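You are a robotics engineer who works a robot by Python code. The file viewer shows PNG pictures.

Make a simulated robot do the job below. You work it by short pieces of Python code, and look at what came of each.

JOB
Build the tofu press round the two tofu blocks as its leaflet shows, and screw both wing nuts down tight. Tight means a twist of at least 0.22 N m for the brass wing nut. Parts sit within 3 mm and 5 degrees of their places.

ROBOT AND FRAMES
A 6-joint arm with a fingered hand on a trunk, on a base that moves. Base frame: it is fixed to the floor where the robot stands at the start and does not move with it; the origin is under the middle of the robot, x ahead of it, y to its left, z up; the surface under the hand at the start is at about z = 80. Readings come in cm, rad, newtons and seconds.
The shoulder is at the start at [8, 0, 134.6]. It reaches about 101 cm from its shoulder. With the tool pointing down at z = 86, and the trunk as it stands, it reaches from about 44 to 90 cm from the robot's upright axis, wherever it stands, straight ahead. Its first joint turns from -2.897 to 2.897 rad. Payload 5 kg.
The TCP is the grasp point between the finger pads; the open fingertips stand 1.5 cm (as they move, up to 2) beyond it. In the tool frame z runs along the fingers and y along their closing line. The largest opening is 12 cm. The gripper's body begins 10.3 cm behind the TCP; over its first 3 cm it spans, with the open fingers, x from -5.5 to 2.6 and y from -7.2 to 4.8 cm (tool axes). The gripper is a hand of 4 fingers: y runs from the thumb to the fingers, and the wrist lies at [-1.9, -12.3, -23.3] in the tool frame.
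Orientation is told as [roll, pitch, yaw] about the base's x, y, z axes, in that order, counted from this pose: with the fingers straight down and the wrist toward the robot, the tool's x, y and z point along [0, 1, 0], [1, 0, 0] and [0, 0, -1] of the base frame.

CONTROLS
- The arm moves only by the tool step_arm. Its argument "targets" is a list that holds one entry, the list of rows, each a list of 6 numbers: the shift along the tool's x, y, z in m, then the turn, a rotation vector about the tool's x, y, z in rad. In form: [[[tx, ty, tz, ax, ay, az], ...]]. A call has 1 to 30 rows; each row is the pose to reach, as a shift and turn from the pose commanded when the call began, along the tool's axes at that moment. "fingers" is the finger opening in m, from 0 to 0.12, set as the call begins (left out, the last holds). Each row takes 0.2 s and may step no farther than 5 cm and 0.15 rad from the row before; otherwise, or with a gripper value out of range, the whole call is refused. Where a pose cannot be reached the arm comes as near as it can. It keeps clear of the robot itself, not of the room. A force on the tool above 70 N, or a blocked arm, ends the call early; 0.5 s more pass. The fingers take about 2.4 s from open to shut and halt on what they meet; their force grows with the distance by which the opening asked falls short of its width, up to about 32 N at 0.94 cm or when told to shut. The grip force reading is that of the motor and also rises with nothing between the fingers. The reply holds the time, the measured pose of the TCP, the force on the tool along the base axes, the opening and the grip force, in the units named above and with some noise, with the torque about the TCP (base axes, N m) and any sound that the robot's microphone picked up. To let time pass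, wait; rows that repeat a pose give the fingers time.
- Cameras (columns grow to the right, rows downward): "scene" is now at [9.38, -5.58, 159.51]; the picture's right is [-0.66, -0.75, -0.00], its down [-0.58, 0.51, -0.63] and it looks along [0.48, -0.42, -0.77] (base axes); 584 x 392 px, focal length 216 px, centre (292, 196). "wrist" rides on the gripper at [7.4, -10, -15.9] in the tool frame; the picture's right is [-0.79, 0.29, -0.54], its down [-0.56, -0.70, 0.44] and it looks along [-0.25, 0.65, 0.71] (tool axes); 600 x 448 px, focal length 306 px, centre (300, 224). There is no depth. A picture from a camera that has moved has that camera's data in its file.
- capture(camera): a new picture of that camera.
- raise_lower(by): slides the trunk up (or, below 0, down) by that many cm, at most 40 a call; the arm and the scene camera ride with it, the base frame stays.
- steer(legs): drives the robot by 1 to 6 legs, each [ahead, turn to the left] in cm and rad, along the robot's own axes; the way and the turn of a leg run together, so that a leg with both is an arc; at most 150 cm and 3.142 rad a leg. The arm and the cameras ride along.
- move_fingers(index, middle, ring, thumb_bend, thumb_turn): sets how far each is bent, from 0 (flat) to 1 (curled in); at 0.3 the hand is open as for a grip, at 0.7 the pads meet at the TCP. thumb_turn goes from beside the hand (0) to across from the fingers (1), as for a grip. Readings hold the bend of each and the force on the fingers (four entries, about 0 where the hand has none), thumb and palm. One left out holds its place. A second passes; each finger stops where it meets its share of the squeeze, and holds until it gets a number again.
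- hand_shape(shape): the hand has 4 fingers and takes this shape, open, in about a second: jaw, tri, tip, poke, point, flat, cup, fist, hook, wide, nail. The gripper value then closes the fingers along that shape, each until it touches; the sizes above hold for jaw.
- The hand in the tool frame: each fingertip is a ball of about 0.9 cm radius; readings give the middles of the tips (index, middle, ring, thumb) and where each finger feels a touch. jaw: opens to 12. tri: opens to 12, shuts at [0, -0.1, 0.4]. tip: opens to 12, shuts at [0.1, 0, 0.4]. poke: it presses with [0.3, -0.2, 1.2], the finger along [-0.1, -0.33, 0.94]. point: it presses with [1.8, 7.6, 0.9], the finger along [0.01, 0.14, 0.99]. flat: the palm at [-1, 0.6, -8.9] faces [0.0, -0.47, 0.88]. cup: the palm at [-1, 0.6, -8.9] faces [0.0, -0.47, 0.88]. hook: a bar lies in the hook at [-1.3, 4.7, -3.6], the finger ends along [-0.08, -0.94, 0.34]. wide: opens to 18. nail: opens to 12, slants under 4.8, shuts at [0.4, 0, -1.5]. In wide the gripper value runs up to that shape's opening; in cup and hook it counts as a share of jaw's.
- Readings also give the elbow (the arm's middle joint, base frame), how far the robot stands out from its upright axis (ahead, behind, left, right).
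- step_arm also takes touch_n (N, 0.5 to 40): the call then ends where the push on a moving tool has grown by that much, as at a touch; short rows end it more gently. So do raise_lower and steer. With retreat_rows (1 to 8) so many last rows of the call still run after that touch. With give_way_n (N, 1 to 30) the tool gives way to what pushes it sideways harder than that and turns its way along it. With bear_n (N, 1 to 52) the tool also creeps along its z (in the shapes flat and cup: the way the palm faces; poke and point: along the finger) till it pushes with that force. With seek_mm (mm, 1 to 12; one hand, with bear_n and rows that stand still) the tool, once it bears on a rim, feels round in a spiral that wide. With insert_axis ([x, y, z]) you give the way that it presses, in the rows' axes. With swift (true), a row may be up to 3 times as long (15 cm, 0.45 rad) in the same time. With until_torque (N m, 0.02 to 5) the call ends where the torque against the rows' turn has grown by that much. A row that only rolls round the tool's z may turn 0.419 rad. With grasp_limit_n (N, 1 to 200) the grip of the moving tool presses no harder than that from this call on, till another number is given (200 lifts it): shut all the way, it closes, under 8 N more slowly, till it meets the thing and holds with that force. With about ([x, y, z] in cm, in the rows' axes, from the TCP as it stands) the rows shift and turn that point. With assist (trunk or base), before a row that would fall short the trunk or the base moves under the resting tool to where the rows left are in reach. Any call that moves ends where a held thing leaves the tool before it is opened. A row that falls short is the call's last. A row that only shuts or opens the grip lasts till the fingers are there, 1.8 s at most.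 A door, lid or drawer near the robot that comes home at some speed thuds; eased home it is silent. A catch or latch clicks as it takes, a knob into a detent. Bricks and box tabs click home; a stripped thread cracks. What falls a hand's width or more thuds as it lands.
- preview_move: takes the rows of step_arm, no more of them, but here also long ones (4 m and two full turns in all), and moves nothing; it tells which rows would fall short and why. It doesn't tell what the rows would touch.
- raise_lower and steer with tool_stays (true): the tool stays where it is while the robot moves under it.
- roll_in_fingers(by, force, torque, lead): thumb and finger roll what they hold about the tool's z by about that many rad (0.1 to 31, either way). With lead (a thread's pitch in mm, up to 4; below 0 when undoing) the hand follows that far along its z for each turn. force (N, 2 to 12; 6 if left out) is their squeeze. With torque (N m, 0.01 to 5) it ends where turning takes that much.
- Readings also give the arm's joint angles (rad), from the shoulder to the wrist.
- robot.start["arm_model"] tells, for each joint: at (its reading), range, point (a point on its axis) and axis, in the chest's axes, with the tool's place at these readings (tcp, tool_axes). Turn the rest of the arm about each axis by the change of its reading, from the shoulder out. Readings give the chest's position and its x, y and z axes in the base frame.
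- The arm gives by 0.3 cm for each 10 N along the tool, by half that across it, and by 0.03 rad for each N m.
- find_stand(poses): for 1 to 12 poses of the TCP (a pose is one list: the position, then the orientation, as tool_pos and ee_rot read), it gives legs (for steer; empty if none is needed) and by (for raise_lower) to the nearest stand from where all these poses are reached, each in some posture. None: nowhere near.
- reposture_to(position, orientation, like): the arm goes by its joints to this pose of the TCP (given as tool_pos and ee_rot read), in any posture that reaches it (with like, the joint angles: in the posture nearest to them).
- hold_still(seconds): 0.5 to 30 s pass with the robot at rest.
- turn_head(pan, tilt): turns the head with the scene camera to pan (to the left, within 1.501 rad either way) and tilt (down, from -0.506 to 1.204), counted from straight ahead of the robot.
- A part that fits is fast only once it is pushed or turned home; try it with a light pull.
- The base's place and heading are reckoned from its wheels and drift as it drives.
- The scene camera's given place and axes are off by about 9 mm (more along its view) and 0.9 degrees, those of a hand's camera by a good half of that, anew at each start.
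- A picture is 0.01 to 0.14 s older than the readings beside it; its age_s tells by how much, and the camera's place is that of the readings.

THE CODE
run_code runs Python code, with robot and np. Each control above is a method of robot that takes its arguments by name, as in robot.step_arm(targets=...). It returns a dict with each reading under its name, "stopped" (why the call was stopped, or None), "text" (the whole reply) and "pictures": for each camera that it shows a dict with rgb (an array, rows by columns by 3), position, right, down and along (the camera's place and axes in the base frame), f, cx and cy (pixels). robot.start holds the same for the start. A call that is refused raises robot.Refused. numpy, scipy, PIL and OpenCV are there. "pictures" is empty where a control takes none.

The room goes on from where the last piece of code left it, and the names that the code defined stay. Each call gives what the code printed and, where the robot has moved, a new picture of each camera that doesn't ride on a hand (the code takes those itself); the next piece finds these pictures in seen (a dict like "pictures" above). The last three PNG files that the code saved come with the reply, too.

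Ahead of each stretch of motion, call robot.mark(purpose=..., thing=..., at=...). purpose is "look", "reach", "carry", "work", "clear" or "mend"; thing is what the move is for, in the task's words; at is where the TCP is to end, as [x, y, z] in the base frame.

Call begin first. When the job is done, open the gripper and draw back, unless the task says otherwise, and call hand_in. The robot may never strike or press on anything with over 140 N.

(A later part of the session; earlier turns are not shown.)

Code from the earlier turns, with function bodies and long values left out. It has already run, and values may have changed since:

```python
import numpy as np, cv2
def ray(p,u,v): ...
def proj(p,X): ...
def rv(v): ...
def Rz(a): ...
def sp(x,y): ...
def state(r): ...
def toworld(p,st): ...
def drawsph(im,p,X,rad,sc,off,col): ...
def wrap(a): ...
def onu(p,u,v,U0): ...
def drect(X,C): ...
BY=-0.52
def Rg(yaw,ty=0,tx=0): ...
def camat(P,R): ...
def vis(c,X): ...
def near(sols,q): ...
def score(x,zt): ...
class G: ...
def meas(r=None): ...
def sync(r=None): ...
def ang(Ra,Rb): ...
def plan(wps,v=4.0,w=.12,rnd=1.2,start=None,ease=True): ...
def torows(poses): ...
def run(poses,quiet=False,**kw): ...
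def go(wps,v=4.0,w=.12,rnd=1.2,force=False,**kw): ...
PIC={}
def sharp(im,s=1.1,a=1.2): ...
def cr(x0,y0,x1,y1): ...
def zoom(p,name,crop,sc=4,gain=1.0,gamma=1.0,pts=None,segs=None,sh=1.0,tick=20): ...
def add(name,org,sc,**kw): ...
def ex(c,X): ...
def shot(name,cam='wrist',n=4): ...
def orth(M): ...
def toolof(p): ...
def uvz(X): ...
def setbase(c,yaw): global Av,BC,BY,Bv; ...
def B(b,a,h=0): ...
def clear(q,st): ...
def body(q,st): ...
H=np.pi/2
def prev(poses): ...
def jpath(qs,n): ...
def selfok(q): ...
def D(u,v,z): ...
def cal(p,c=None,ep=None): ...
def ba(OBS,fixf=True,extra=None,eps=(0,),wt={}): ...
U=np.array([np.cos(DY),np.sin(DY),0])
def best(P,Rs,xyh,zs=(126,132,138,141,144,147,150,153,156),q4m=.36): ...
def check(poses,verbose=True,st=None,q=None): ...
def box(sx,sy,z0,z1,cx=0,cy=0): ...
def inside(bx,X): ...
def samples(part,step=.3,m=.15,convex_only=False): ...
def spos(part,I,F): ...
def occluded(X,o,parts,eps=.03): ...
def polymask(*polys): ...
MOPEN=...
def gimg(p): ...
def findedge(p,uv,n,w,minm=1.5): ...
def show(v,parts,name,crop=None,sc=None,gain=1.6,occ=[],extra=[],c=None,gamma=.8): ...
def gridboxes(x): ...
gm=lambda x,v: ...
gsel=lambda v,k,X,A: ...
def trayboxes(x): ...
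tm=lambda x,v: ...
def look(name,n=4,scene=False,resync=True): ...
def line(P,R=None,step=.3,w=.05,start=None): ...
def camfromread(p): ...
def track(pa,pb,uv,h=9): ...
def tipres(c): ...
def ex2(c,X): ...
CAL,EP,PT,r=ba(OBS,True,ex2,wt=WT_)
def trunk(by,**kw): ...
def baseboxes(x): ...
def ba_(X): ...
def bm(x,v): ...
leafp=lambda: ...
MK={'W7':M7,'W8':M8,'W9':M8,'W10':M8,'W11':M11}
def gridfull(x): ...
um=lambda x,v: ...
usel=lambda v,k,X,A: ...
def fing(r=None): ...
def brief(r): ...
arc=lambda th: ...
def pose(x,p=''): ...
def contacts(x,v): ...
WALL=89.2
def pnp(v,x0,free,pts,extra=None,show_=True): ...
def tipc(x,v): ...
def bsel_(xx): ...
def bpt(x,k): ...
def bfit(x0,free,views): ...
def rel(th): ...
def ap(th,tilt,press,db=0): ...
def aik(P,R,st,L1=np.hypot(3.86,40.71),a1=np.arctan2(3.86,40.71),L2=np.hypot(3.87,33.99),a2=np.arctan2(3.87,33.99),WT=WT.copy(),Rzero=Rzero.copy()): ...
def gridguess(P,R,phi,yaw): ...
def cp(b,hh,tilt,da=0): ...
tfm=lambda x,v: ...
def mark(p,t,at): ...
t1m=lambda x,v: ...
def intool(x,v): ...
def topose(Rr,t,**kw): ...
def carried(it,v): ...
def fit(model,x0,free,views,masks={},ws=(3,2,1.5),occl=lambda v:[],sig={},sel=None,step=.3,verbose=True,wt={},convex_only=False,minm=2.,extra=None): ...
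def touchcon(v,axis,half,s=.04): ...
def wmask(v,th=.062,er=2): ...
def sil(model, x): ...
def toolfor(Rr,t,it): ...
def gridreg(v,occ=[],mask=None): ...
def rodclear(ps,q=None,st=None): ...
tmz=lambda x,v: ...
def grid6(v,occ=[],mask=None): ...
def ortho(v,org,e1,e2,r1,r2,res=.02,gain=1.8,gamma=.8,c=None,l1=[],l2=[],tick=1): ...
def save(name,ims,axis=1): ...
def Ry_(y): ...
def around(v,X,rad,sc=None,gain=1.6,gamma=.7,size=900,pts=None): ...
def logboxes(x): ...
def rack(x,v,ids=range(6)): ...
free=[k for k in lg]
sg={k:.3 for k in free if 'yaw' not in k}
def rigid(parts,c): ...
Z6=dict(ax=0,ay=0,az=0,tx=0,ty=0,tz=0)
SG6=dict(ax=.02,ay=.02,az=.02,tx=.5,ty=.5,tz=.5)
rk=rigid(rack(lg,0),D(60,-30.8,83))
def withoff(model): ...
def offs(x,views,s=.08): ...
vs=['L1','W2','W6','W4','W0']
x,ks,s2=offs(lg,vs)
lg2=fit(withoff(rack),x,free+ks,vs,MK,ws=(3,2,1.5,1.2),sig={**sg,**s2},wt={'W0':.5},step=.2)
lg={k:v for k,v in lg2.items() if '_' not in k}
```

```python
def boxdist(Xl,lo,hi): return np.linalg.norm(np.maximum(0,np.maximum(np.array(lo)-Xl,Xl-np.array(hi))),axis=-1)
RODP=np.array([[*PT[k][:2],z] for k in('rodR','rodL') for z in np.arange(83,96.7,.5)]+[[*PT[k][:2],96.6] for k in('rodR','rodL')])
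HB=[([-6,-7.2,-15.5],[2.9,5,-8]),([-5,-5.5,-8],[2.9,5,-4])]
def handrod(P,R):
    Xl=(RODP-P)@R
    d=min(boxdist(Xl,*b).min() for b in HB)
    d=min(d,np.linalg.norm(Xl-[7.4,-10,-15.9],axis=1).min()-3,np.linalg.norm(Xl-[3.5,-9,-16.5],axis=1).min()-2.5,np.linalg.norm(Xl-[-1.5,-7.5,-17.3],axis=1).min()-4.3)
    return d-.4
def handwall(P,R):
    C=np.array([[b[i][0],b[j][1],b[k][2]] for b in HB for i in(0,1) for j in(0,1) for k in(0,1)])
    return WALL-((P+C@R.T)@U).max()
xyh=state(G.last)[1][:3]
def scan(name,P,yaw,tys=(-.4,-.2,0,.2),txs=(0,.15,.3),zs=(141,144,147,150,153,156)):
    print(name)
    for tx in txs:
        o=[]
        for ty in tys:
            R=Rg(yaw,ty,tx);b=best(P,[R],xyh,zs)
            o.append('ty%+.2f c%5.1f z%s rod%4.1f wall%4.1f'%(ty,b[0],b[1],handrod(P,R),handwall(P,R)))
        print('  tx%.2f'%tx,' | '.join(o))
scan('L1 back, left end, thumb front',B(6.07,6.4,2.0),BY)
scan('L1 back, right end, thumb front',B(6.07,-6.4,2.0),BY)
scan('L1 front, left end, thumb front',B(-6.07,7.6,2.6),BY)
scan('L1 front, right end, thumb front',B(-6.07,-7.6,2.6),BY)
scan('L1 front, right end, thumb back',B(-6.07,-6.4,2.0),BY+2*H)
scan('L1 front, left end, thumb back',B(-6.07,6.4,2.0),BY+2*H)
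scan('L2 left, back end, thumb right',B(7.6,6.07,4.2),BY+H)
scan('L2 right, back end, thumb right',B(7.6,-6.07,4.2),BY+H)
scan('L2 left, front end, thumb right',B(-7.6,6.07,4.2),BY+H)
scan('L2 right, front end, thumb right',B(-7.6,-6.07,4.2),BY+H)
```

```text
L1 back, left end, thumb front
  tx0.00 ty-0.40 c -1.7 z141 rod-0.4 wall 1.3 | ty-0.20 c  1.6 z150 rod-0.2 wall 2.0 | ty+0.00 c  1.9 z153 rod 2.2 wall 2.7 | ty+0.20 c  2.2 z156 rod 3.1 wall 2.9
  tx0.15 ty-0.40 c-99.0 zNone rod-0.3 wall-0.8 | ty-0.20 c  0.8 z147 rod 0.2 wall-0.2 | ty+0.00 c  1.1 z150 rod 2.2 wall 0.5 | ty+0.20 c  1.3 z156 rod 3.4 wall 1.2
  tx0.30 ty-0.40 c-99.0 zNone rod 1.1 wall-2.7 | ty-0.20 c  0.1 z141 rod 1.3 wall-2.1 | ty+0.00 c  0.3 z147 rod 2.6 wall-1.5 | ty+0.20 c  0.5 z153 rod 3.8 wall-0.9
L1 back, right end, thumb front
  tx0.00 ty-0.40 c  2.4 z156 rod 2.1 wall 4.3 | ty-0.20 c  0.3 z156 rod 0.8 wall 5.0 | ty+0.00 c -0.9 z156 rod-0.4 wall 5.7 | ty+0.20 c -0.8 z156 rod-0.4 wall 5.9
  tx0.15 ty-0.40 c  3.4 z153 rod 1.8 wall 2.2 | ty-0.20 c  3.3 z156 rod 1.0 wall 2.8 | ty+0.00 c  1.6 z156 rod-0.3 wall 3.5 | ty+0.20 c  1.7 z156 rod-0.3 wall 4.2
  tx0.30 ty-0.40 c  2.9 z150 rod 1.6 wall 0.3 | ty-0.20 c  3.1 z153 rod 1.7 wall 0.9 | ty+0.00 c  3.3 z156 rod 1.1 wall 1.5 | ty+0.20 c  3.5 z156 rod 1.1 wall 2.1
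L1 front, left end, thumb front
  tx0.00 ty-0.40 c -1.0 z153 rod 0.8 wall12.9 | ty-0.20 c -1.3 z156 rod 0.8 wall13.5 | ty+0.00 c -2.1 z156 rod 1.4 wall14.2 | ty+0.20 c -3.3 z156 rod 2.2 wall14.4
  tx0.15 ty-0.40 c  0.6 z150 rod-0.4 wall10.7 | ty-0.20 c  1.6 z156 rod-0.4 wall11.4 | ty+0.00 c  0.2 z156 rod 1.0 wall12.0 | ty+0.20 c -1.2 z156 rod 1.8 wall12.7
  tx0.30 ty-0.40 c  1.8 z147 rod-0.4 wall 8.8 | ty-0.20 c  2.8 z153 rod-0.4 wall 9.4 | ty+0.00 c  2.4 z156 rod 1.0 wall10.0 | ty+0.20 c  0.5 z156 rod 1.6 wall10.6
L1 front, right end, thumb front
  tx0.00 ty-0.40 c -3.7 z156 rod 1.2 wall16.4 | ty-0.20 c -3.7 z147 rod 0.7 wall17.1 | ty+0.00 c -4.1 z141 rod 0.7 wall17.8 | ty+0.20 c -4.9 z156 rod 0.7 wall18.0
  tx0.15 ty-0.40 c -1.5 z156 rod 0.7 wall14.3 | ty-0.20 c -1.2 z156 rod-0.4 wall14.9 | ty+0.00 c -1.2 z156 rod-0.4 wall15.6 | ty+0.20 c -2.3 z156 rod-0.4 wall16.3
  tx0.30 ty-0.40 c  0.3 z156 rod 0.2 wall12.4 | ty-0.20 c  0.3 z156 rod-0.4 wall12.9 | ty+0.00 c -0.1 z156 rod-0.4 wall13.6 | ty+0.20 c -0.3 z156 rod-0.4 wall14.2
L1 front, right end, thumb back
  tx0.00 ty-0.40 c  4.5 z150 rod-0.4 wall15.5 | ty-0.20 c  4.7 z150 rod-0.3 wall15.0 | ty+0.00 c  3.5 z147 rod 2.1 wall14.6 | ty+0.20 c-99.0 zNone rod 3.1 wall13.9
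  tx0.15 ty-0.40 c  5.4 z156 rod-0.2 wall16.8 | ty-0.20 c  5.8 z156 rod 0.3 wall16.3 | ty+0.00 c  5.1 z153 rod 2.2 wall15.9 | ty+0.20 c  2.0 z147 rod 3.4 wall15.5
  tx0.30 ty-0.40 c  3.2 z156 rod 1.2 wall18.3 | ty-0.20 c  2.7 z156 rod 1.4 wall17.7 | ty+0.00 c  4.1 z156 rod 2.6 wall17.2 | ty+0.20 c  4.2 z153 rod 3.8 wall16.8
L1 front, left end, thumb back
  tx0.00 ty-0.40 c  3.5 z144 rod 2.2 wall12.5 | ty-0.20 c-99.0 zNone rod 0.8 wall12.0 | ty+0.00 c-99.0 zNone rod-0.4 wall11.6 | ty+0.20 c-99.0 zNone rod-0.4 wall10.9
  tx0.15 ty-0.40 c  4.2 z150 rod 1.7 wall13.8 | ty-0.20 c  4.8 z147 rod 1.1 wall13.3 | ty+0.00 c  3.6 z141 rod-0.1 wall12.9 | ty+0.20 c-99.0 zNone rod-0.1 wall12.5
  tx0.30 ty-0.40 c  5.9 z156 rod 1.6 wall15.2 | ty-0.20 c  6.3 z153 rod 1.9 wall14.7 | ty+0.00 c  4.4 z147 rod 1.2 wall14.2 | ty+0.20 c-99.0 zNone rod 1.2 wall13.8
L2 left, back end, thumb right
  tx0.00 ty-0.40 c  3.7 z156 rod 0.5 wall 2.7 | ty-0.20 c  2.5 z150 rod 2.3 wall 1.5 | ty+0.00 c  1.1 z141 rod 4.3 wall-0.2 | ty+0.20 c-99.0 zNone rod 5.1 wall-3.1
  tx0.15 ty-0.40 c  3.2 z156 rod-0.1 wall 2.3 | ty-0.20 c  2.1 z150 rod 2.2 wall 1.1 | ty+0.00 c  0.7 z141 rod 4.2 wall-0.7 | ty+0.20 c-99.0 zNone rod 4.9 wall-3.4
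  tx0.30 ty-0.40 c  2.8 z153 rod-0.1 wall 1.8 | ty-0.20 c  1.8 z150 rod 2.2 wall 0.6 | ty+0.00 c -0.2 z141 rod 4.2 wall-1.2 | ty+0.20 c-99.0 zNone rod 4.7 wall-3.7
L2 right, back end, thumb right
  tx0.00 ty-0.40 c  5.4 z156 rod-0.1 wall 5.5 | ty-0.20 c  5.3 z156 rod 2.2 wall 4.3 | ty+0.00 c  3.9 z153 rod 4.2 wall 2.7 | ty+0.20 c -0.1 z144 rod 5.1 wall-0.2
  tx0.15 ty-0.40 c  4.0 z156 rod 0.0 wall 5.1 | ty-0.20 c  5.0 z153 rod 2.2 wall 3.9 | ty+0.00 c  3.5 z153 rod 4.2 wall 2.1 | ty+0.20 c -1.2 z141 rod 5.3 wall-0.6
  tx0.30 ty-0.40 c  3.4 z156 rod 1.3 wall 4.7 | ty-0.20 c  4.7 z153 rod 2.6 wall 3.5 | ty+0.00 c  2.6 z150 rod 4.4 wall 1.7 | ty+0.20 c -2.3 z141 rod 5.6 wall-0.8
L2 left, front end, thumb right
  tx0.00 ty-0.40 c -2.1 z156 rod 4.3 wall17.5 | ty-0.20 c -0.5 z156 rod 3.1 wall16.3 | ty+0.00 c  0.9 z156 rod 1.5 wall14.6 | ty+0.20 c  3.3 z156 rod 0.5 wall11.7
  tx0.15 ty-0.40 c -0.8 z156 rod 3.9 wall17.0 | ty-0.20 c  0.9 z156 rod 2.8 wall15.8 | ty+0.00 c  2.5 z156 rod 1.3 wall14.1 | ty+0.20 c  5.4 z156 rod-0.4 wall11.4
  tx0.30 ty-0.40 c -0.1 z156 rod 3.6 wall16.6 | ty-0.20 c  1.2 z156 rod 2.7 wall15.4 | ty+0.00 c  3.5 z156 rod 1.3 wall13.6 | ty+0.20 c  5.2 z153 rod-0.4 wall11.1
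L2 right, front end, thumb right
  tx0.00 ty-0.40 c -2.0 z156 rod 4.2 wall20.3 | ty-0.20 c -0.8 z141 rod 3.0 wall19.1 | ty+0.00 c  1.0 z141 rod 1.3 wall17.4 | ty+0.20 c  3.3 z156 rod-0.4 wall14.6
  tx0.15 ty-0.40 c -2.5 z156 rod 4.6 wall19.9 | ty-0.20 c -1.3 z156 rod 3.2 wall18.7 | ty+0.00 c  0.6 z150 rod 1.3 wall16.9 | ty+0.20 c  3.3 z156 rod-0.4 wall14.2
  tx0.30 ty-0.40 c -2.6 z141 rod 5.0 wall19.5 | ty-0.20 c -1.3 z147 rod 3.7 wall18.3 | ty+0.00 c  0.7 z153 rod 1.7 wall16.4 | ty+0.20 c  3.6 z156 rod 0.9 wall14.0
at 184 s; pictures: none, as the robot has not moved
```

```python
def logpose(i): return Rz(lg['%dyaw'%i]),D(lg['%du'%i],lg['%dv'%i],lg['z'])
def pathinfo(ps,q=None,st=None):
    ok=check(ps,q=q,st=st);print('  hand-rod %.1f hand-wall %.1f'%(min(handrod(*p) for p in ps),min(handwall(*p) for p in ps)),'tips-rod %.1f'%min(np.linalg.norm(RODP[:,None]-(P+np.array([[1.1,2,.4],[-1.1,2,.4],[0,-2,.3],[0,-3.5,-3],[0,3.5,-3]])@R.T)[None],axis=2).min()-1.5 for P,R in ps));return ok
Rl,tl=logpose(5)
RgL=Rg(lg['5yaw']-H,.05,0)
Pa=tl+Rl@[6.4,0,3.2+3.5]
wps=[(B(-.5,1.5,18),Rg(BY,-.25,.05)),(D(69,-15,101),Rg(-.5,-.1,.02)),(Pa+[0,0,9],RgL),(Pa,RgL)]
ps=plan(wps,4.5,.12,.9);ok=pathinfo(ps)
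for P,R in ps: print(uvz(P),round(handrod(P,R),1),end='; ')
```

```text
rows 11 max dq 0.19 clear leaflet/wall [4.1 8. ] min q4 1.10 |q6| 0.91-1.51 qend [-0.7  -0.    0.    1.56  0.09 -0.91 -0.06]
  hand-rod 5.8 hand-wall 7.7 tips-rod 2.1
[74.11  0.21 96.22] 5.8; [73.5  -0.77 99.18] 8.5; [ 72.44  -3.71 100.79] 10.5; [ 71.16  -7.91 100.89] 8.8; [ 69.88 -12.14 100.92] 8.0; [ 68.91 -16.27 100.2 ] 6.9; [ 68.32 -20.27  98.52] 6.6; [ 67.92 -23.4   96.1 ] 7.6; [ 67.79 -24.41  92.34] 7.7; [ 67.79 -24.41  88.78] 7.7; [ 67.79 -24.41  87.57] 7.7;
at 184 s; pictures: none, as the robot has not moved
```

```python
mark('reach','first notched log',Pa-[0,0,4.8])
assert ok
r=run(ps,fingers=.018,grasp_limit_n=14)
look('G1',scene=True)
zoom(PIC['G1'],'a.png',(0,0,600,448),2,1.5,.8)
zoom(PIC['G1'],'b.png',(200,170,420,390),5,1.5,.8)
```

```text
t 187.0 pos [54.19, -47.41, 87.05] rot [0.053, 0.0, -0.373] F [-0.5, 0.0, -0.2] M [0.0, 0.01, 0.0] w 1.56 ff [0.0, 0.0, 0.0, 0.0, 0.1, 0.0] q [-0.691, 0.0, 0.0, 1.541, 0.101, -0.901, -0.077] z 155.84
G1 cam [ 54.28 -47.46  87.29] [0.0548, 0.0022, -0.3729] read [54.19, -47.39, 87.06] [0.053, 0.0, -0.373] w 1.56 tips [[1.05, 1.82, 0.44], [-1.24, 1.67, 0.52], [-3.39, -0.79, -6.48], [0.0, -2.06, 0.48]] ff [0.0, 0.0, 0.1, 0.1, 0.0, 0.1] meanF [-0.17, 0.0, 0.12] M [0.0, 0.0, -0.02]
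at 187 s; pictures: scene, a.png, b.png
```

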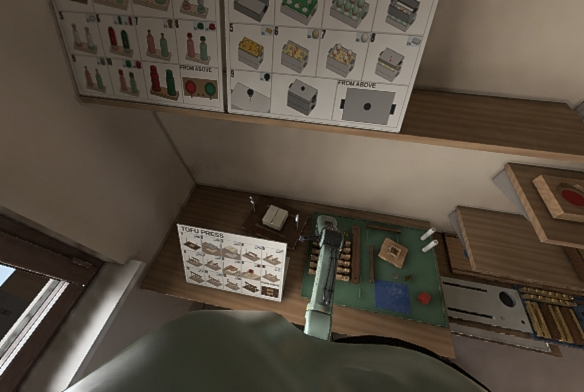

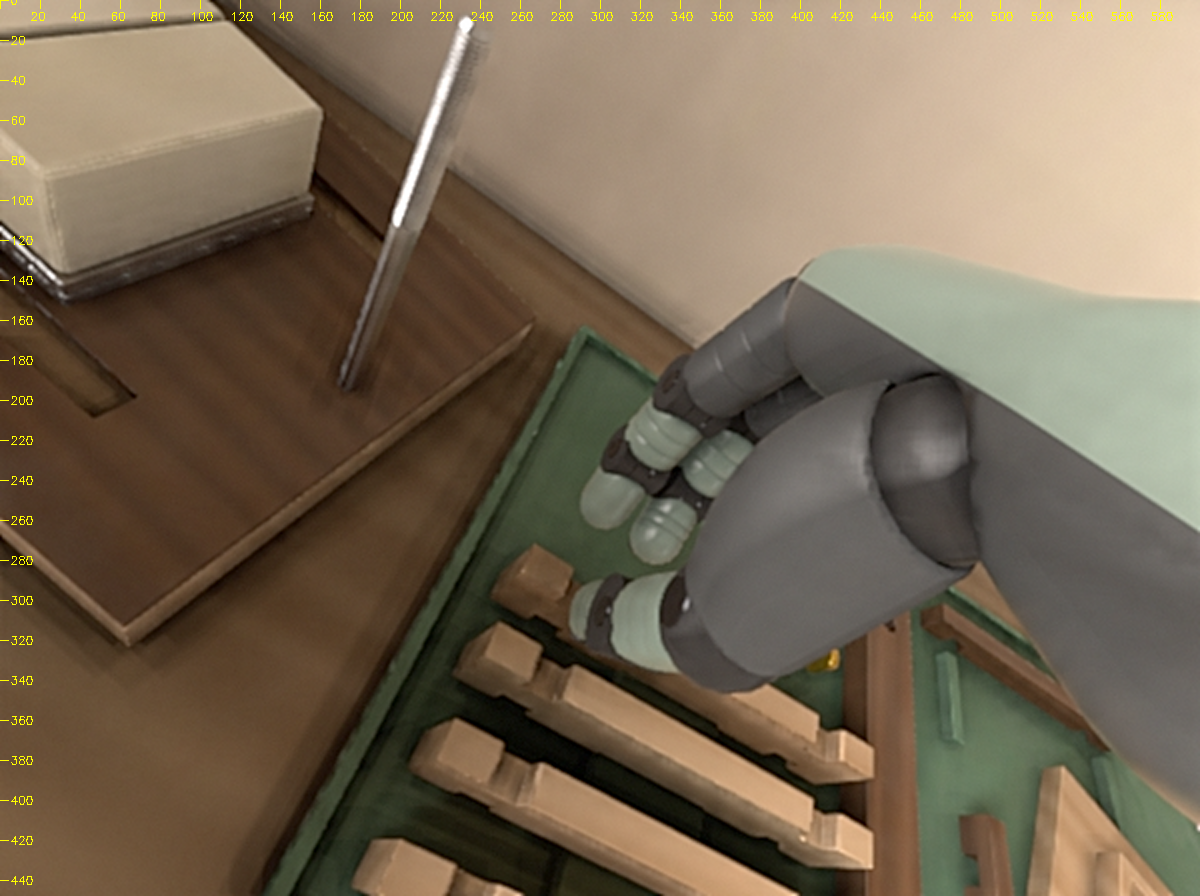

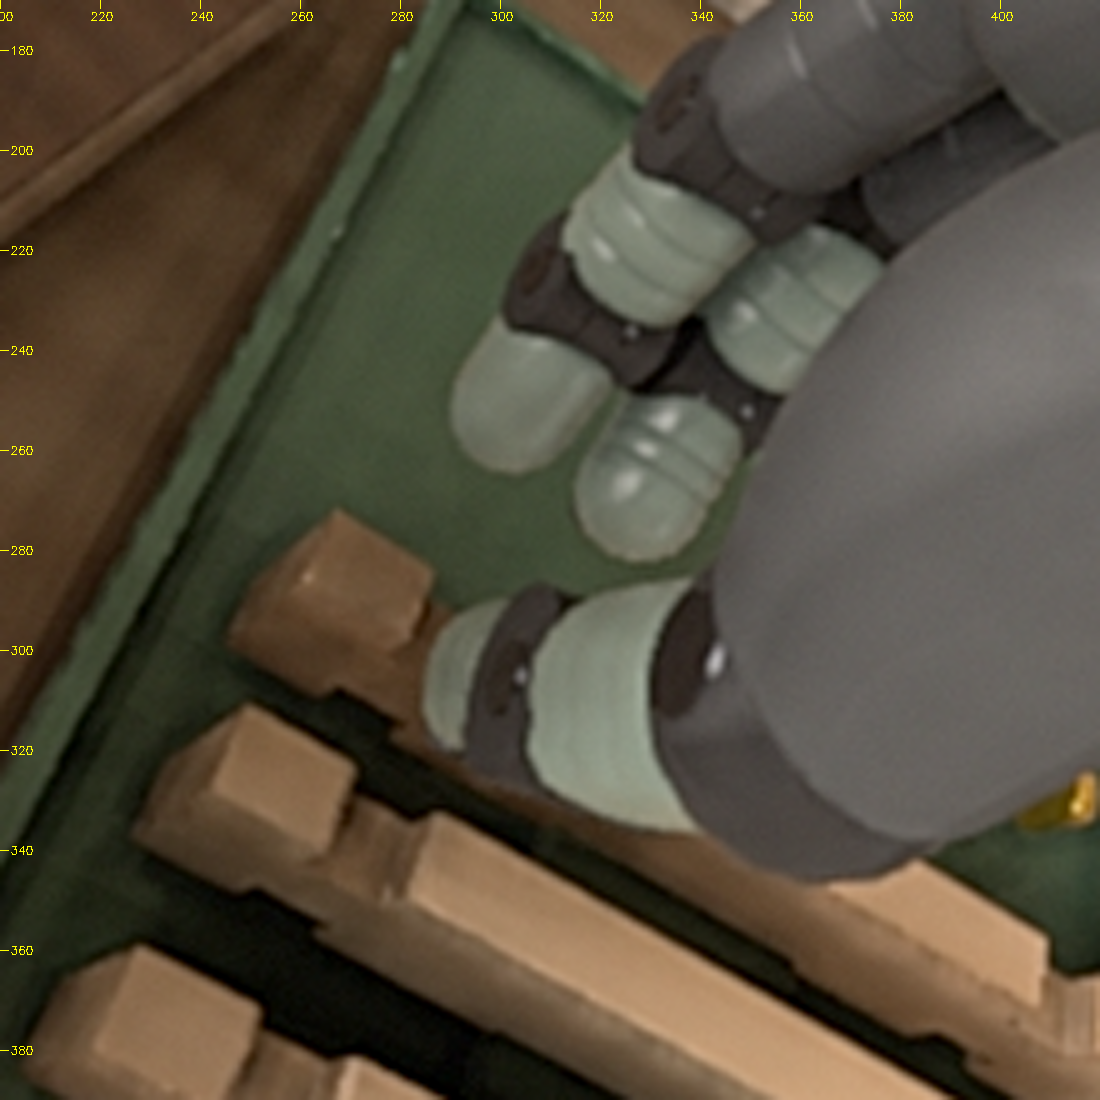

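```python
def tray_(v,u_,v_):
    c=cal(PIC[v]);P,R=PIC[v]['tool'];return R.T@(c['position']-P),R.T@ray(c,u_,v_)
def onx(v,u_,v_,x):
    o,d=tray_(v,u_,v_);return o+d*(x-o[0])/d[0]
P,R=PIC['G1']['tool'];c=cal(PIC['G1'])
print([np.round(proj(c,P+R@t),1) for t in PIC['G1']['tips']])
for nm,uv,xs_ in [('i tip',(303,251),(.8,1.05,1.3)),('i DIP',(317.5,231.5),(1.0,1.3,1.6)),('i PIP',(345,199),(1.,1.4,1.8)),('m tip',(328.5,269),(-1.2,)),('m DIP',(342,248),(-1.2,-1)),('t tip',(300,305),(0,)),('t IP',(311.5,307.5),(-.3,0,.3,.6)),('t MCP',(352,312),(-.3,0,.5,1))]:
    print(nm,[np.round(onx('G1',*uv,x_),2).tolist() for x_ in xs_],[round(float((onx('G1',*uv,x_)-tray_('G1',0,0)[0])@(R.T@c['along'])),1) for x_ in xs_])
zoom(PIC['G1s'],'a.png',(295,200,365,290),12,1.8,.7)
MK['G1']=MOPEN.copy()
mG=np.zeros((448,600),np.uint8);cv2.fillPoly(mG,[np.array([(283,300),(290,288),(287,245),(300,222),(326,185),(345,170),(400,120),(600,120),(600,400),(485,288),(440,312),(368,350),(345,343),(305,333),(285,318)])],1);MG=mG>0;MK['G1']=MG
y3=fit(rigid(rack(lg,0),D(60,-30.8,83)),Z6,['tx','ty','tz'],['G1'],MK,ws=(4,3,2,1.5),sig=SG6)
show('G1',rigid(rack(lg,0),D(60,-30.8,83))(y3,0),'b.png',crop=(170,260,450,448))
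```

```text
[array([304.5, 251.2]), array([328.6, 270.7]), array([432.9, 285.9]), array([299.7, 308.1])]
i tip [[0.8, 2.45, 1.32], [1.05, 1.97, 0.71], [1.3, 1.49, 0.1]] [22.3, 21.5, 20.7]
i DIP [[1.0, 3.27, -0.4], [1.3, 2.63, -1.08], [1.6, 2.0, -1.76]] [21.5, 20.6, 19.6]
i PIP [[1.0, 4.87, -2.91], [1.4, 3.93, -3.66], [1.8, 2.99, -4.41]] [20.8, 19.5, 18.3]
m tip [[-1.2, 1.79, 0.53]] [21.8]
m DIP [[-1.2, 3.26, -0.51], [-1.0, 2.94, -0.85]] [22.0, 21.5]
t tip [[-0.0, -1.82, 0.58]] [19.2]
t IP [[-0.3, -2.1, -0.42], [-0.0, -2.43, -0.98], [0.3, -2.75, -1.55], [0.6, -3.08, -2.11]] [18.3, 17.6, 17.0, 16.3]
t MCP [[-0.3, -3.47, -4.45], [0.0, -3.75, -4.87], [0.5, -4.2, -5.56], [1.0, -4.66, -6.24]] [14.6, 14.0, 13.1, 12.2]
tx=-0.000(0.012) ty=0.009(0.031) tz=0.065(0.050) {'G1': (609, 0.28)}
at 187 s; pictures: a.png, b.png
```

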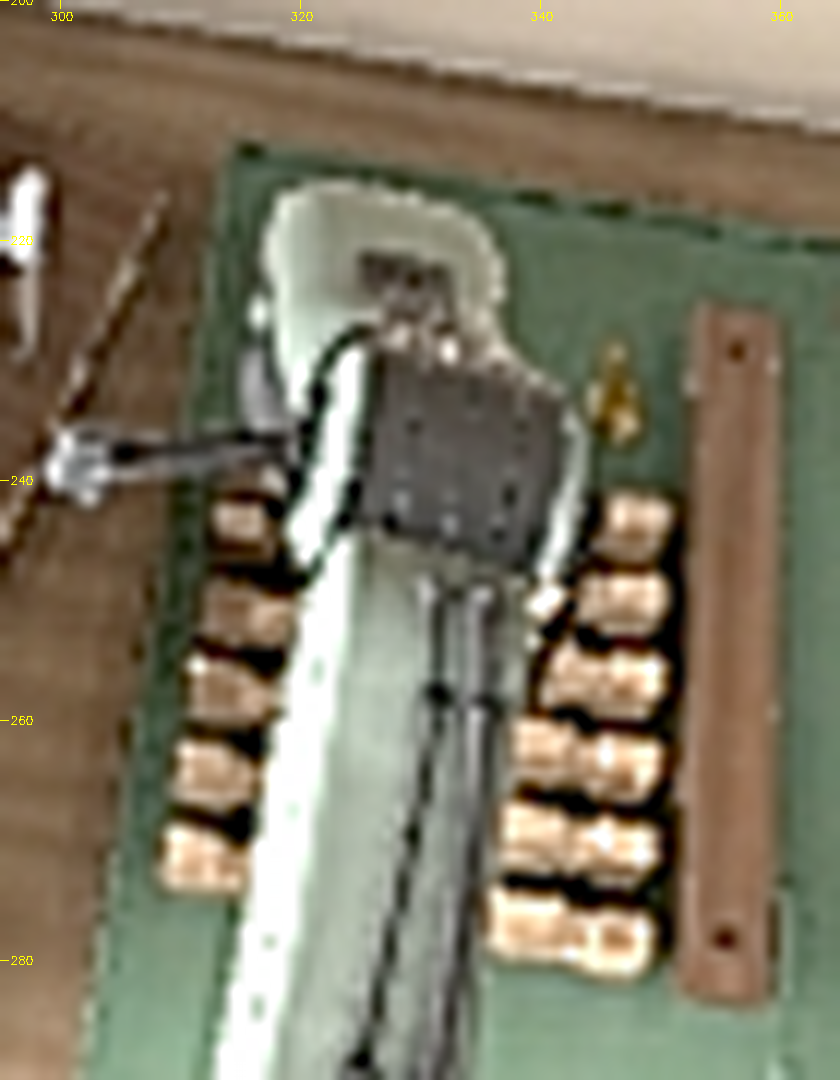

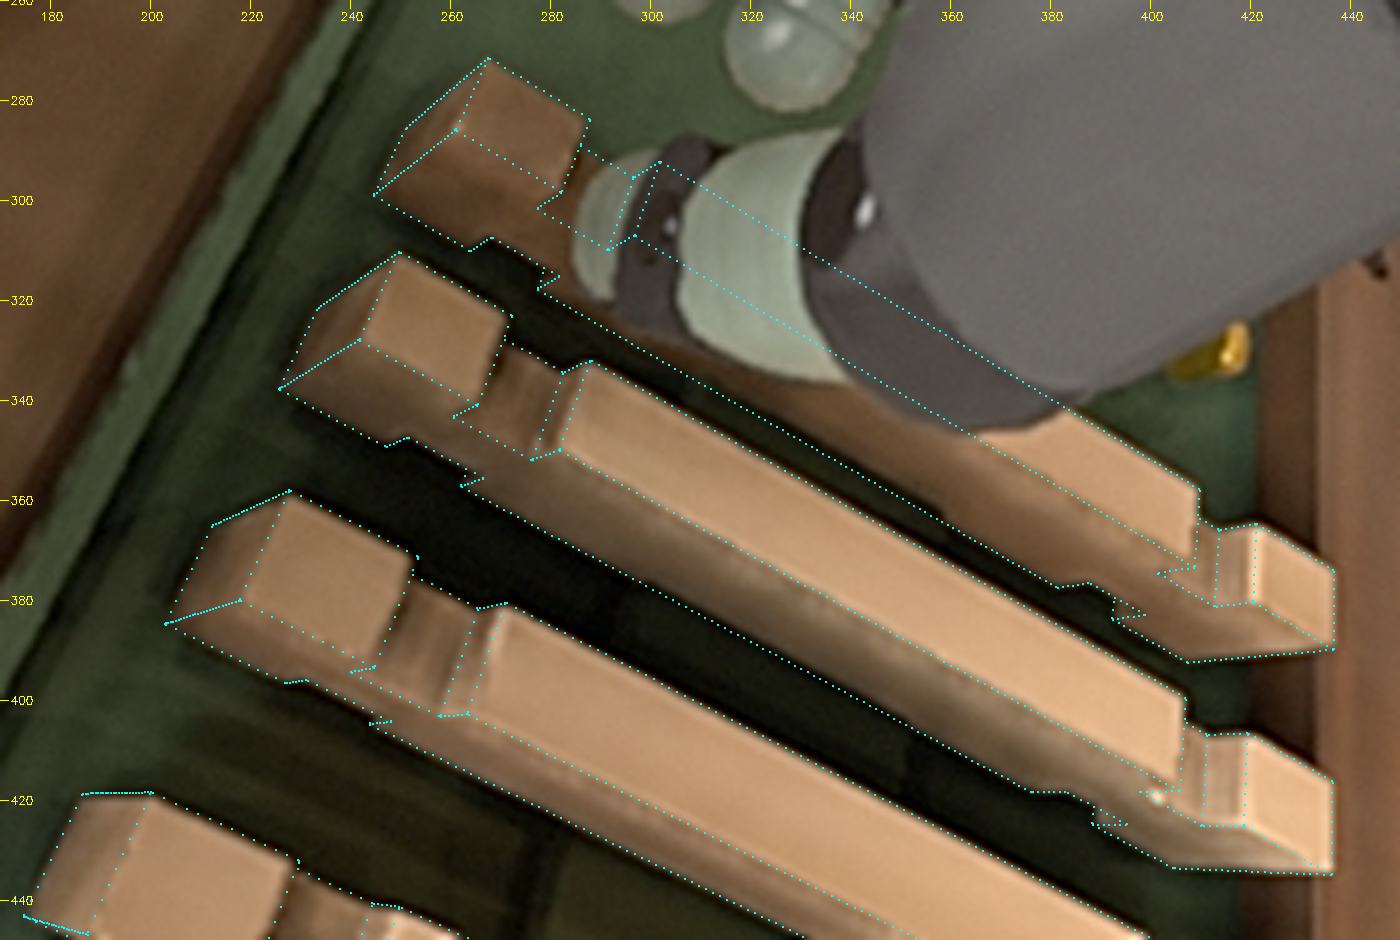

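```python
def grippose(Rl,tl,xl,hl,ty,tx,dy=0,flip=False):
    # log frame: x along the log, z up; returns TCP so that the midpoint between the ball centres is at (xl,dy,hl); dy toward the fingers
    yaw=np.arctan2(Rl[1,0],Rl[0,0])-H+(2*H if flip else 0);R=Rg(yaw,ty,tx)
    f=np.array([np.cos(yaw),np.sin(yaw),0])
    return tl+Rl@[xl,0,hl]+dy*f-R@[0,0,.48],R
Pg,RgL=grippose(Rl,tl,7.15,2.12,0,.13,.07)
go([(Pg+[0,0,2.4],RgL)],2.,.08,.6,fingers=.015)
look('G2');MK['G2']=MG
def rackreg(v,ids,c=None):
    m=rigid(rack(lg,0,ids),D(60,-30.8,83));y=fit(m,Z6,['tx','ty','tz'],[v],MK,ws=(3,2,1.5,1.2),sig=dict(tx=.3,ty=.3,tz=.15))
    d=np.array([y['tx'],y['ty'],y['tz']]);print('rack offset uvz',uvz(d));return d,m(y,0)
def tipsin(v,Rr,t):
    P,R=PIC[v]['tool'];return ((P+PIC[v]['tips'][[0,1,3]]@R.T)-t)@Rr
d,parts=rackreg('G2',range(6))
print(tipsin('G2',Rl,tl+d),(G.P-Pg-d)@Rl)
show('G2',parts,'b.png',crop=(200,220,470,420))
```

```text
rows 3 max dq 0.06 clear leaflet/wall [ 4.8 13.7] min q4 1.46 |q6| 0.94-1.02 qend [-0.75  0.08  0.    1.46 -0.   -1.02  0.  ]
t 188.5 pos [54.64, -46.71, 85.88] rot [-0.001, 0.127, -0.378] F [0.5, 0.1, 0.2] M [0.0, -0.01, -0.02] w 1.33 ff [0.1, 0.0, 0.1, 0.0, 0.0, 0.0] q [-0.75, 0.075, 0.0, 1.459, -0.005, -1.016, 0.005] z 155.84
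G2 cam [ 54.63 -46.6   85.88] [-0.0005, 0.1291, -0.3758] read [54.65, -46.7, 85.85] [-0.001, 0.125, -0.378] w 1.33 tips [[1.13, 1.67, 0.51], [-1.24, 1.67, 0.52], [-3.39, -0.79, -6.48], [-0.03, -1.75, 0.39]] ff [0.0, 0.0, 0.0, 0.0, 0.2, 0.1] meanF [0.35, -0.18, 0.44] M [0.03, -0.04, 0.01]
tx=-0.062(0.011) ty=0.084(0.031) tz=0.033(0.045) {'G2': (570, 0.3)}
rack offset uvz [-0.09  0.06  0.03]
[[ 8.33 -1.71  4.26]
 [ 5.96 -1.71  4.25]
 [ 7.16  1.66  4.82]] [0.05 0.01 2.39]
at 189 s; pictures: scene, b.png
```

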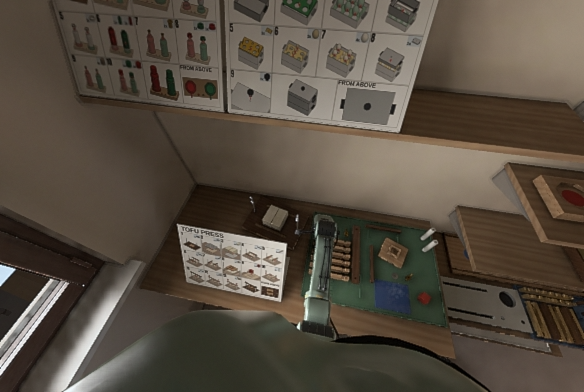

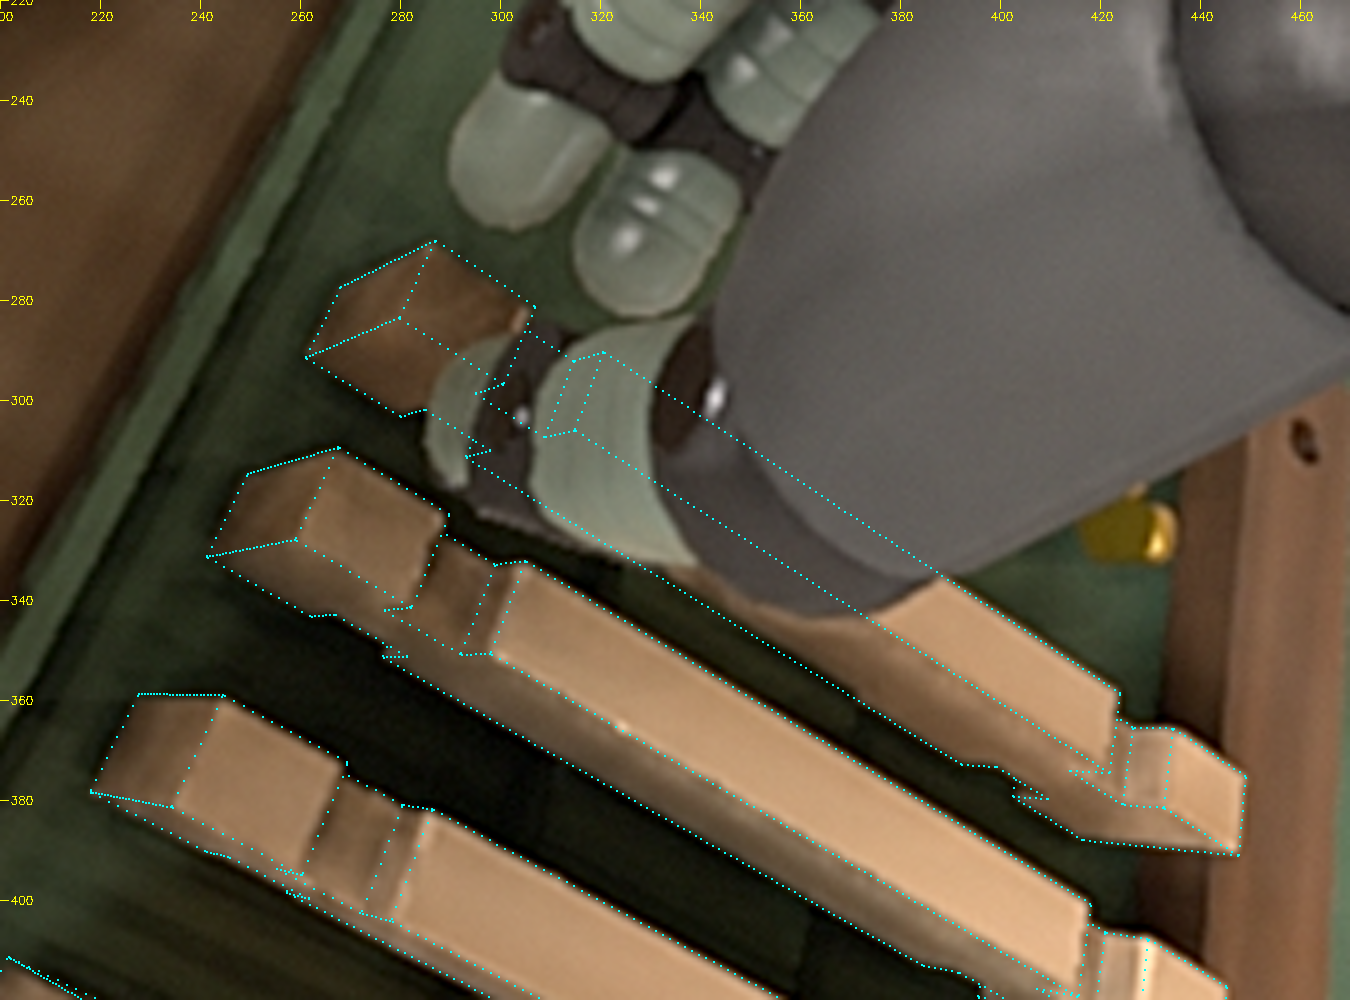

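```python
f=RgL[:,1]*[1,1,0];f/=np.linalg.norm(f)
P1=Pg+d+[0,0,.8]+.02*f;P2=Pg+d+.1*f
ps=line(P1,RgL,step=.3)+line(P2,RgL,step=.2,start=(P1,RgL))
r=run(ps,touch_n=2.5)
look('G3',resync=False);MK['G3']=MG
d3,parts=rackreg('G3',range(4))
print(tipsin('G3',Rl,tl+d3),G.last.get('touch'))
show('G3',rigid(rack(lg,0),tl)(dict(Z6,tx=d3[0],ty=d3[1],tz=d3[2]),0),'b.png',crop=(220,200,490,420))
```

```text
t 191.4 pos [54.68, -46.75, 83.5] rot [-0.001, 0.125, -0.378] F [0.2, -0.2, -0.2] M [-0.02, 0.03, -0.02] w 1.33 ff [0.0, 0.1, 0.0, 0.0, 0.2, 0.1] q [-0.749, 0.091, 0.0, 1.37, -0.003, -0.941, 0.003] z 155.84
G3 cam [ 54.8  -46.84  83.44] [-0.0015, 0.1278, -0.3774] read [54.67, -46.74, 83.5] [-0.001, 0.125, -0.378] w 1.33 tips [[1.13, 1.67, 0.51], [-1.24, 1.67, 0.52], [-3.39, -0.79, -6.48], [-0.03, -1.75, 0.39]] ff [0.1, 0.0, 0.1, 0.0, 0.2, 0.0] meanF [-0.31, 0.12, -0.4] M [-0.01, 0.0, 0.0]
tx=-0.035(0.018) ty=-0.034(0.050) tz=0.007(0.107) {'G3': (158, 0.29)}
rack offset uvz [-0.02 -0.04  0.01]
[[ 8.26 -1.89  1.85]
 [ 5.89 -1.89  1.84]
 [ 7.1   1.48  2.41]] None
at 192 s; pictures: scene, b.png
```

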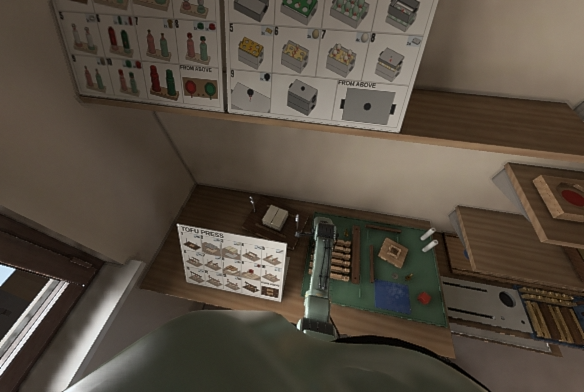

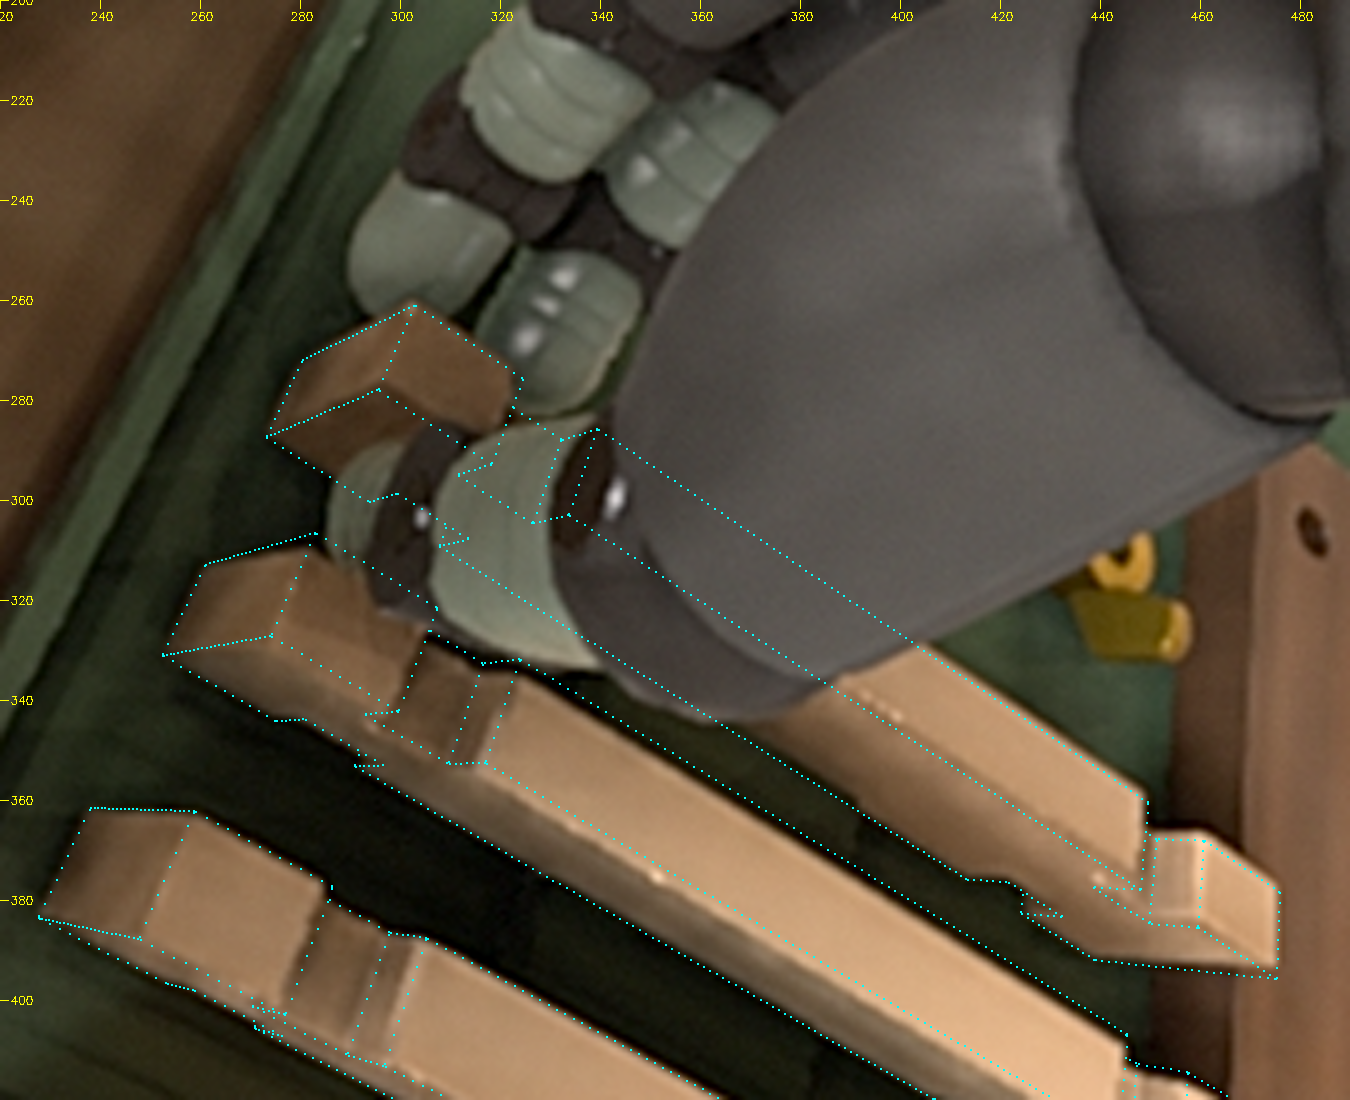

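```python
G.P=G.P-.05*f
r=run([(G.P,G.R)]*2,fingers=0.0,grasp_limit_n=14)
print(r['fingertips'])
mark('carry','first notched log',B(6.07,7.15,2.2))
P0=G.P.copy()
ps=line(P0+[0,0,1.0],step=.4)+plan([(P0+[0,0,6],G.R)],2.5,.1,.5,start=(P0+[0,0,1.0],G.R))
r=run(ps)
look('G4');MK['G4']=MG
lm=lambda x,v:[(*pose(x),logboxes(lg))]
x0=topose(Rl,tl+[0,0,6])
zoom(PIC['G4'],'a.png',(220,200,520,448),4,1.5,.8)
show('G4',lm(x0,0),'b.png',crop=(220,200,520,448))
```

```text
t 193.0 pos [54.65, -46.73, 83.49] rot [-0.001, 0.125, -0.378] F [0.6, -0.7, 0.7] M [0.01, 0.03, 0.0] w 0.54 ff [8.0, 5.9, 0.1, 0.1, 14.0, 0.0] q [-0.75, 0.089, 0.0, 1.37, -0.003, -0.941, 0.003] z 155.84
  >> mean force: [0.19, 0.01, 0.19]
  >> touch: [[1.07, 0.54, 0.52], [-1.15, 0.63, 0.51], -, [-0.02, -0.64, 0.42]]
[[1.09, 1.22, 0.52], [-1.19, 1.33, 0.55], [-3.23, -0.78, -7.11], [0.06, -1.44, 0.29]]
t 194.6 pos [54.79, -46.43, 89.51] rot [-0.002, 0.121, -0.379] F [-0.3, -0.8, 0.0] M [-0.02, 0.0, -0.01] w 0.61 ff [8.0, 6.3, 0.0, 0.1, 14.3, 0.1] q [-0.756, 0.066, 0.0, 1.576, -0.005, -1.119, 0.01] z 155.84
  >> touch: [[1.07, 0.43, 0.54], [-1.21, 0.54, 0.28], -, [-0.03, -0.66, 0.28]]
G4 cam [ 54.88 -46.54  89.34] [0.0001, 0.127, -0.3776] read [54.85, -46.55, 89.33] [-0.001, 0.126, -0.377] w 0.61 tips [[1.19, 1.11, 0.46], [-1.19, 1.33, 0.55], [-3.36, -0.65, -7.7], [0.06, -1.44, 0.29]] ff [7.9, 6.2, 0.0, 0.0, 14.2, 0.0] meanF [-0.08, -0.14, -0.6] M [0.0, 0.01, -0.02]
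at 195 s; pictures: scene, a.png, b.png
```

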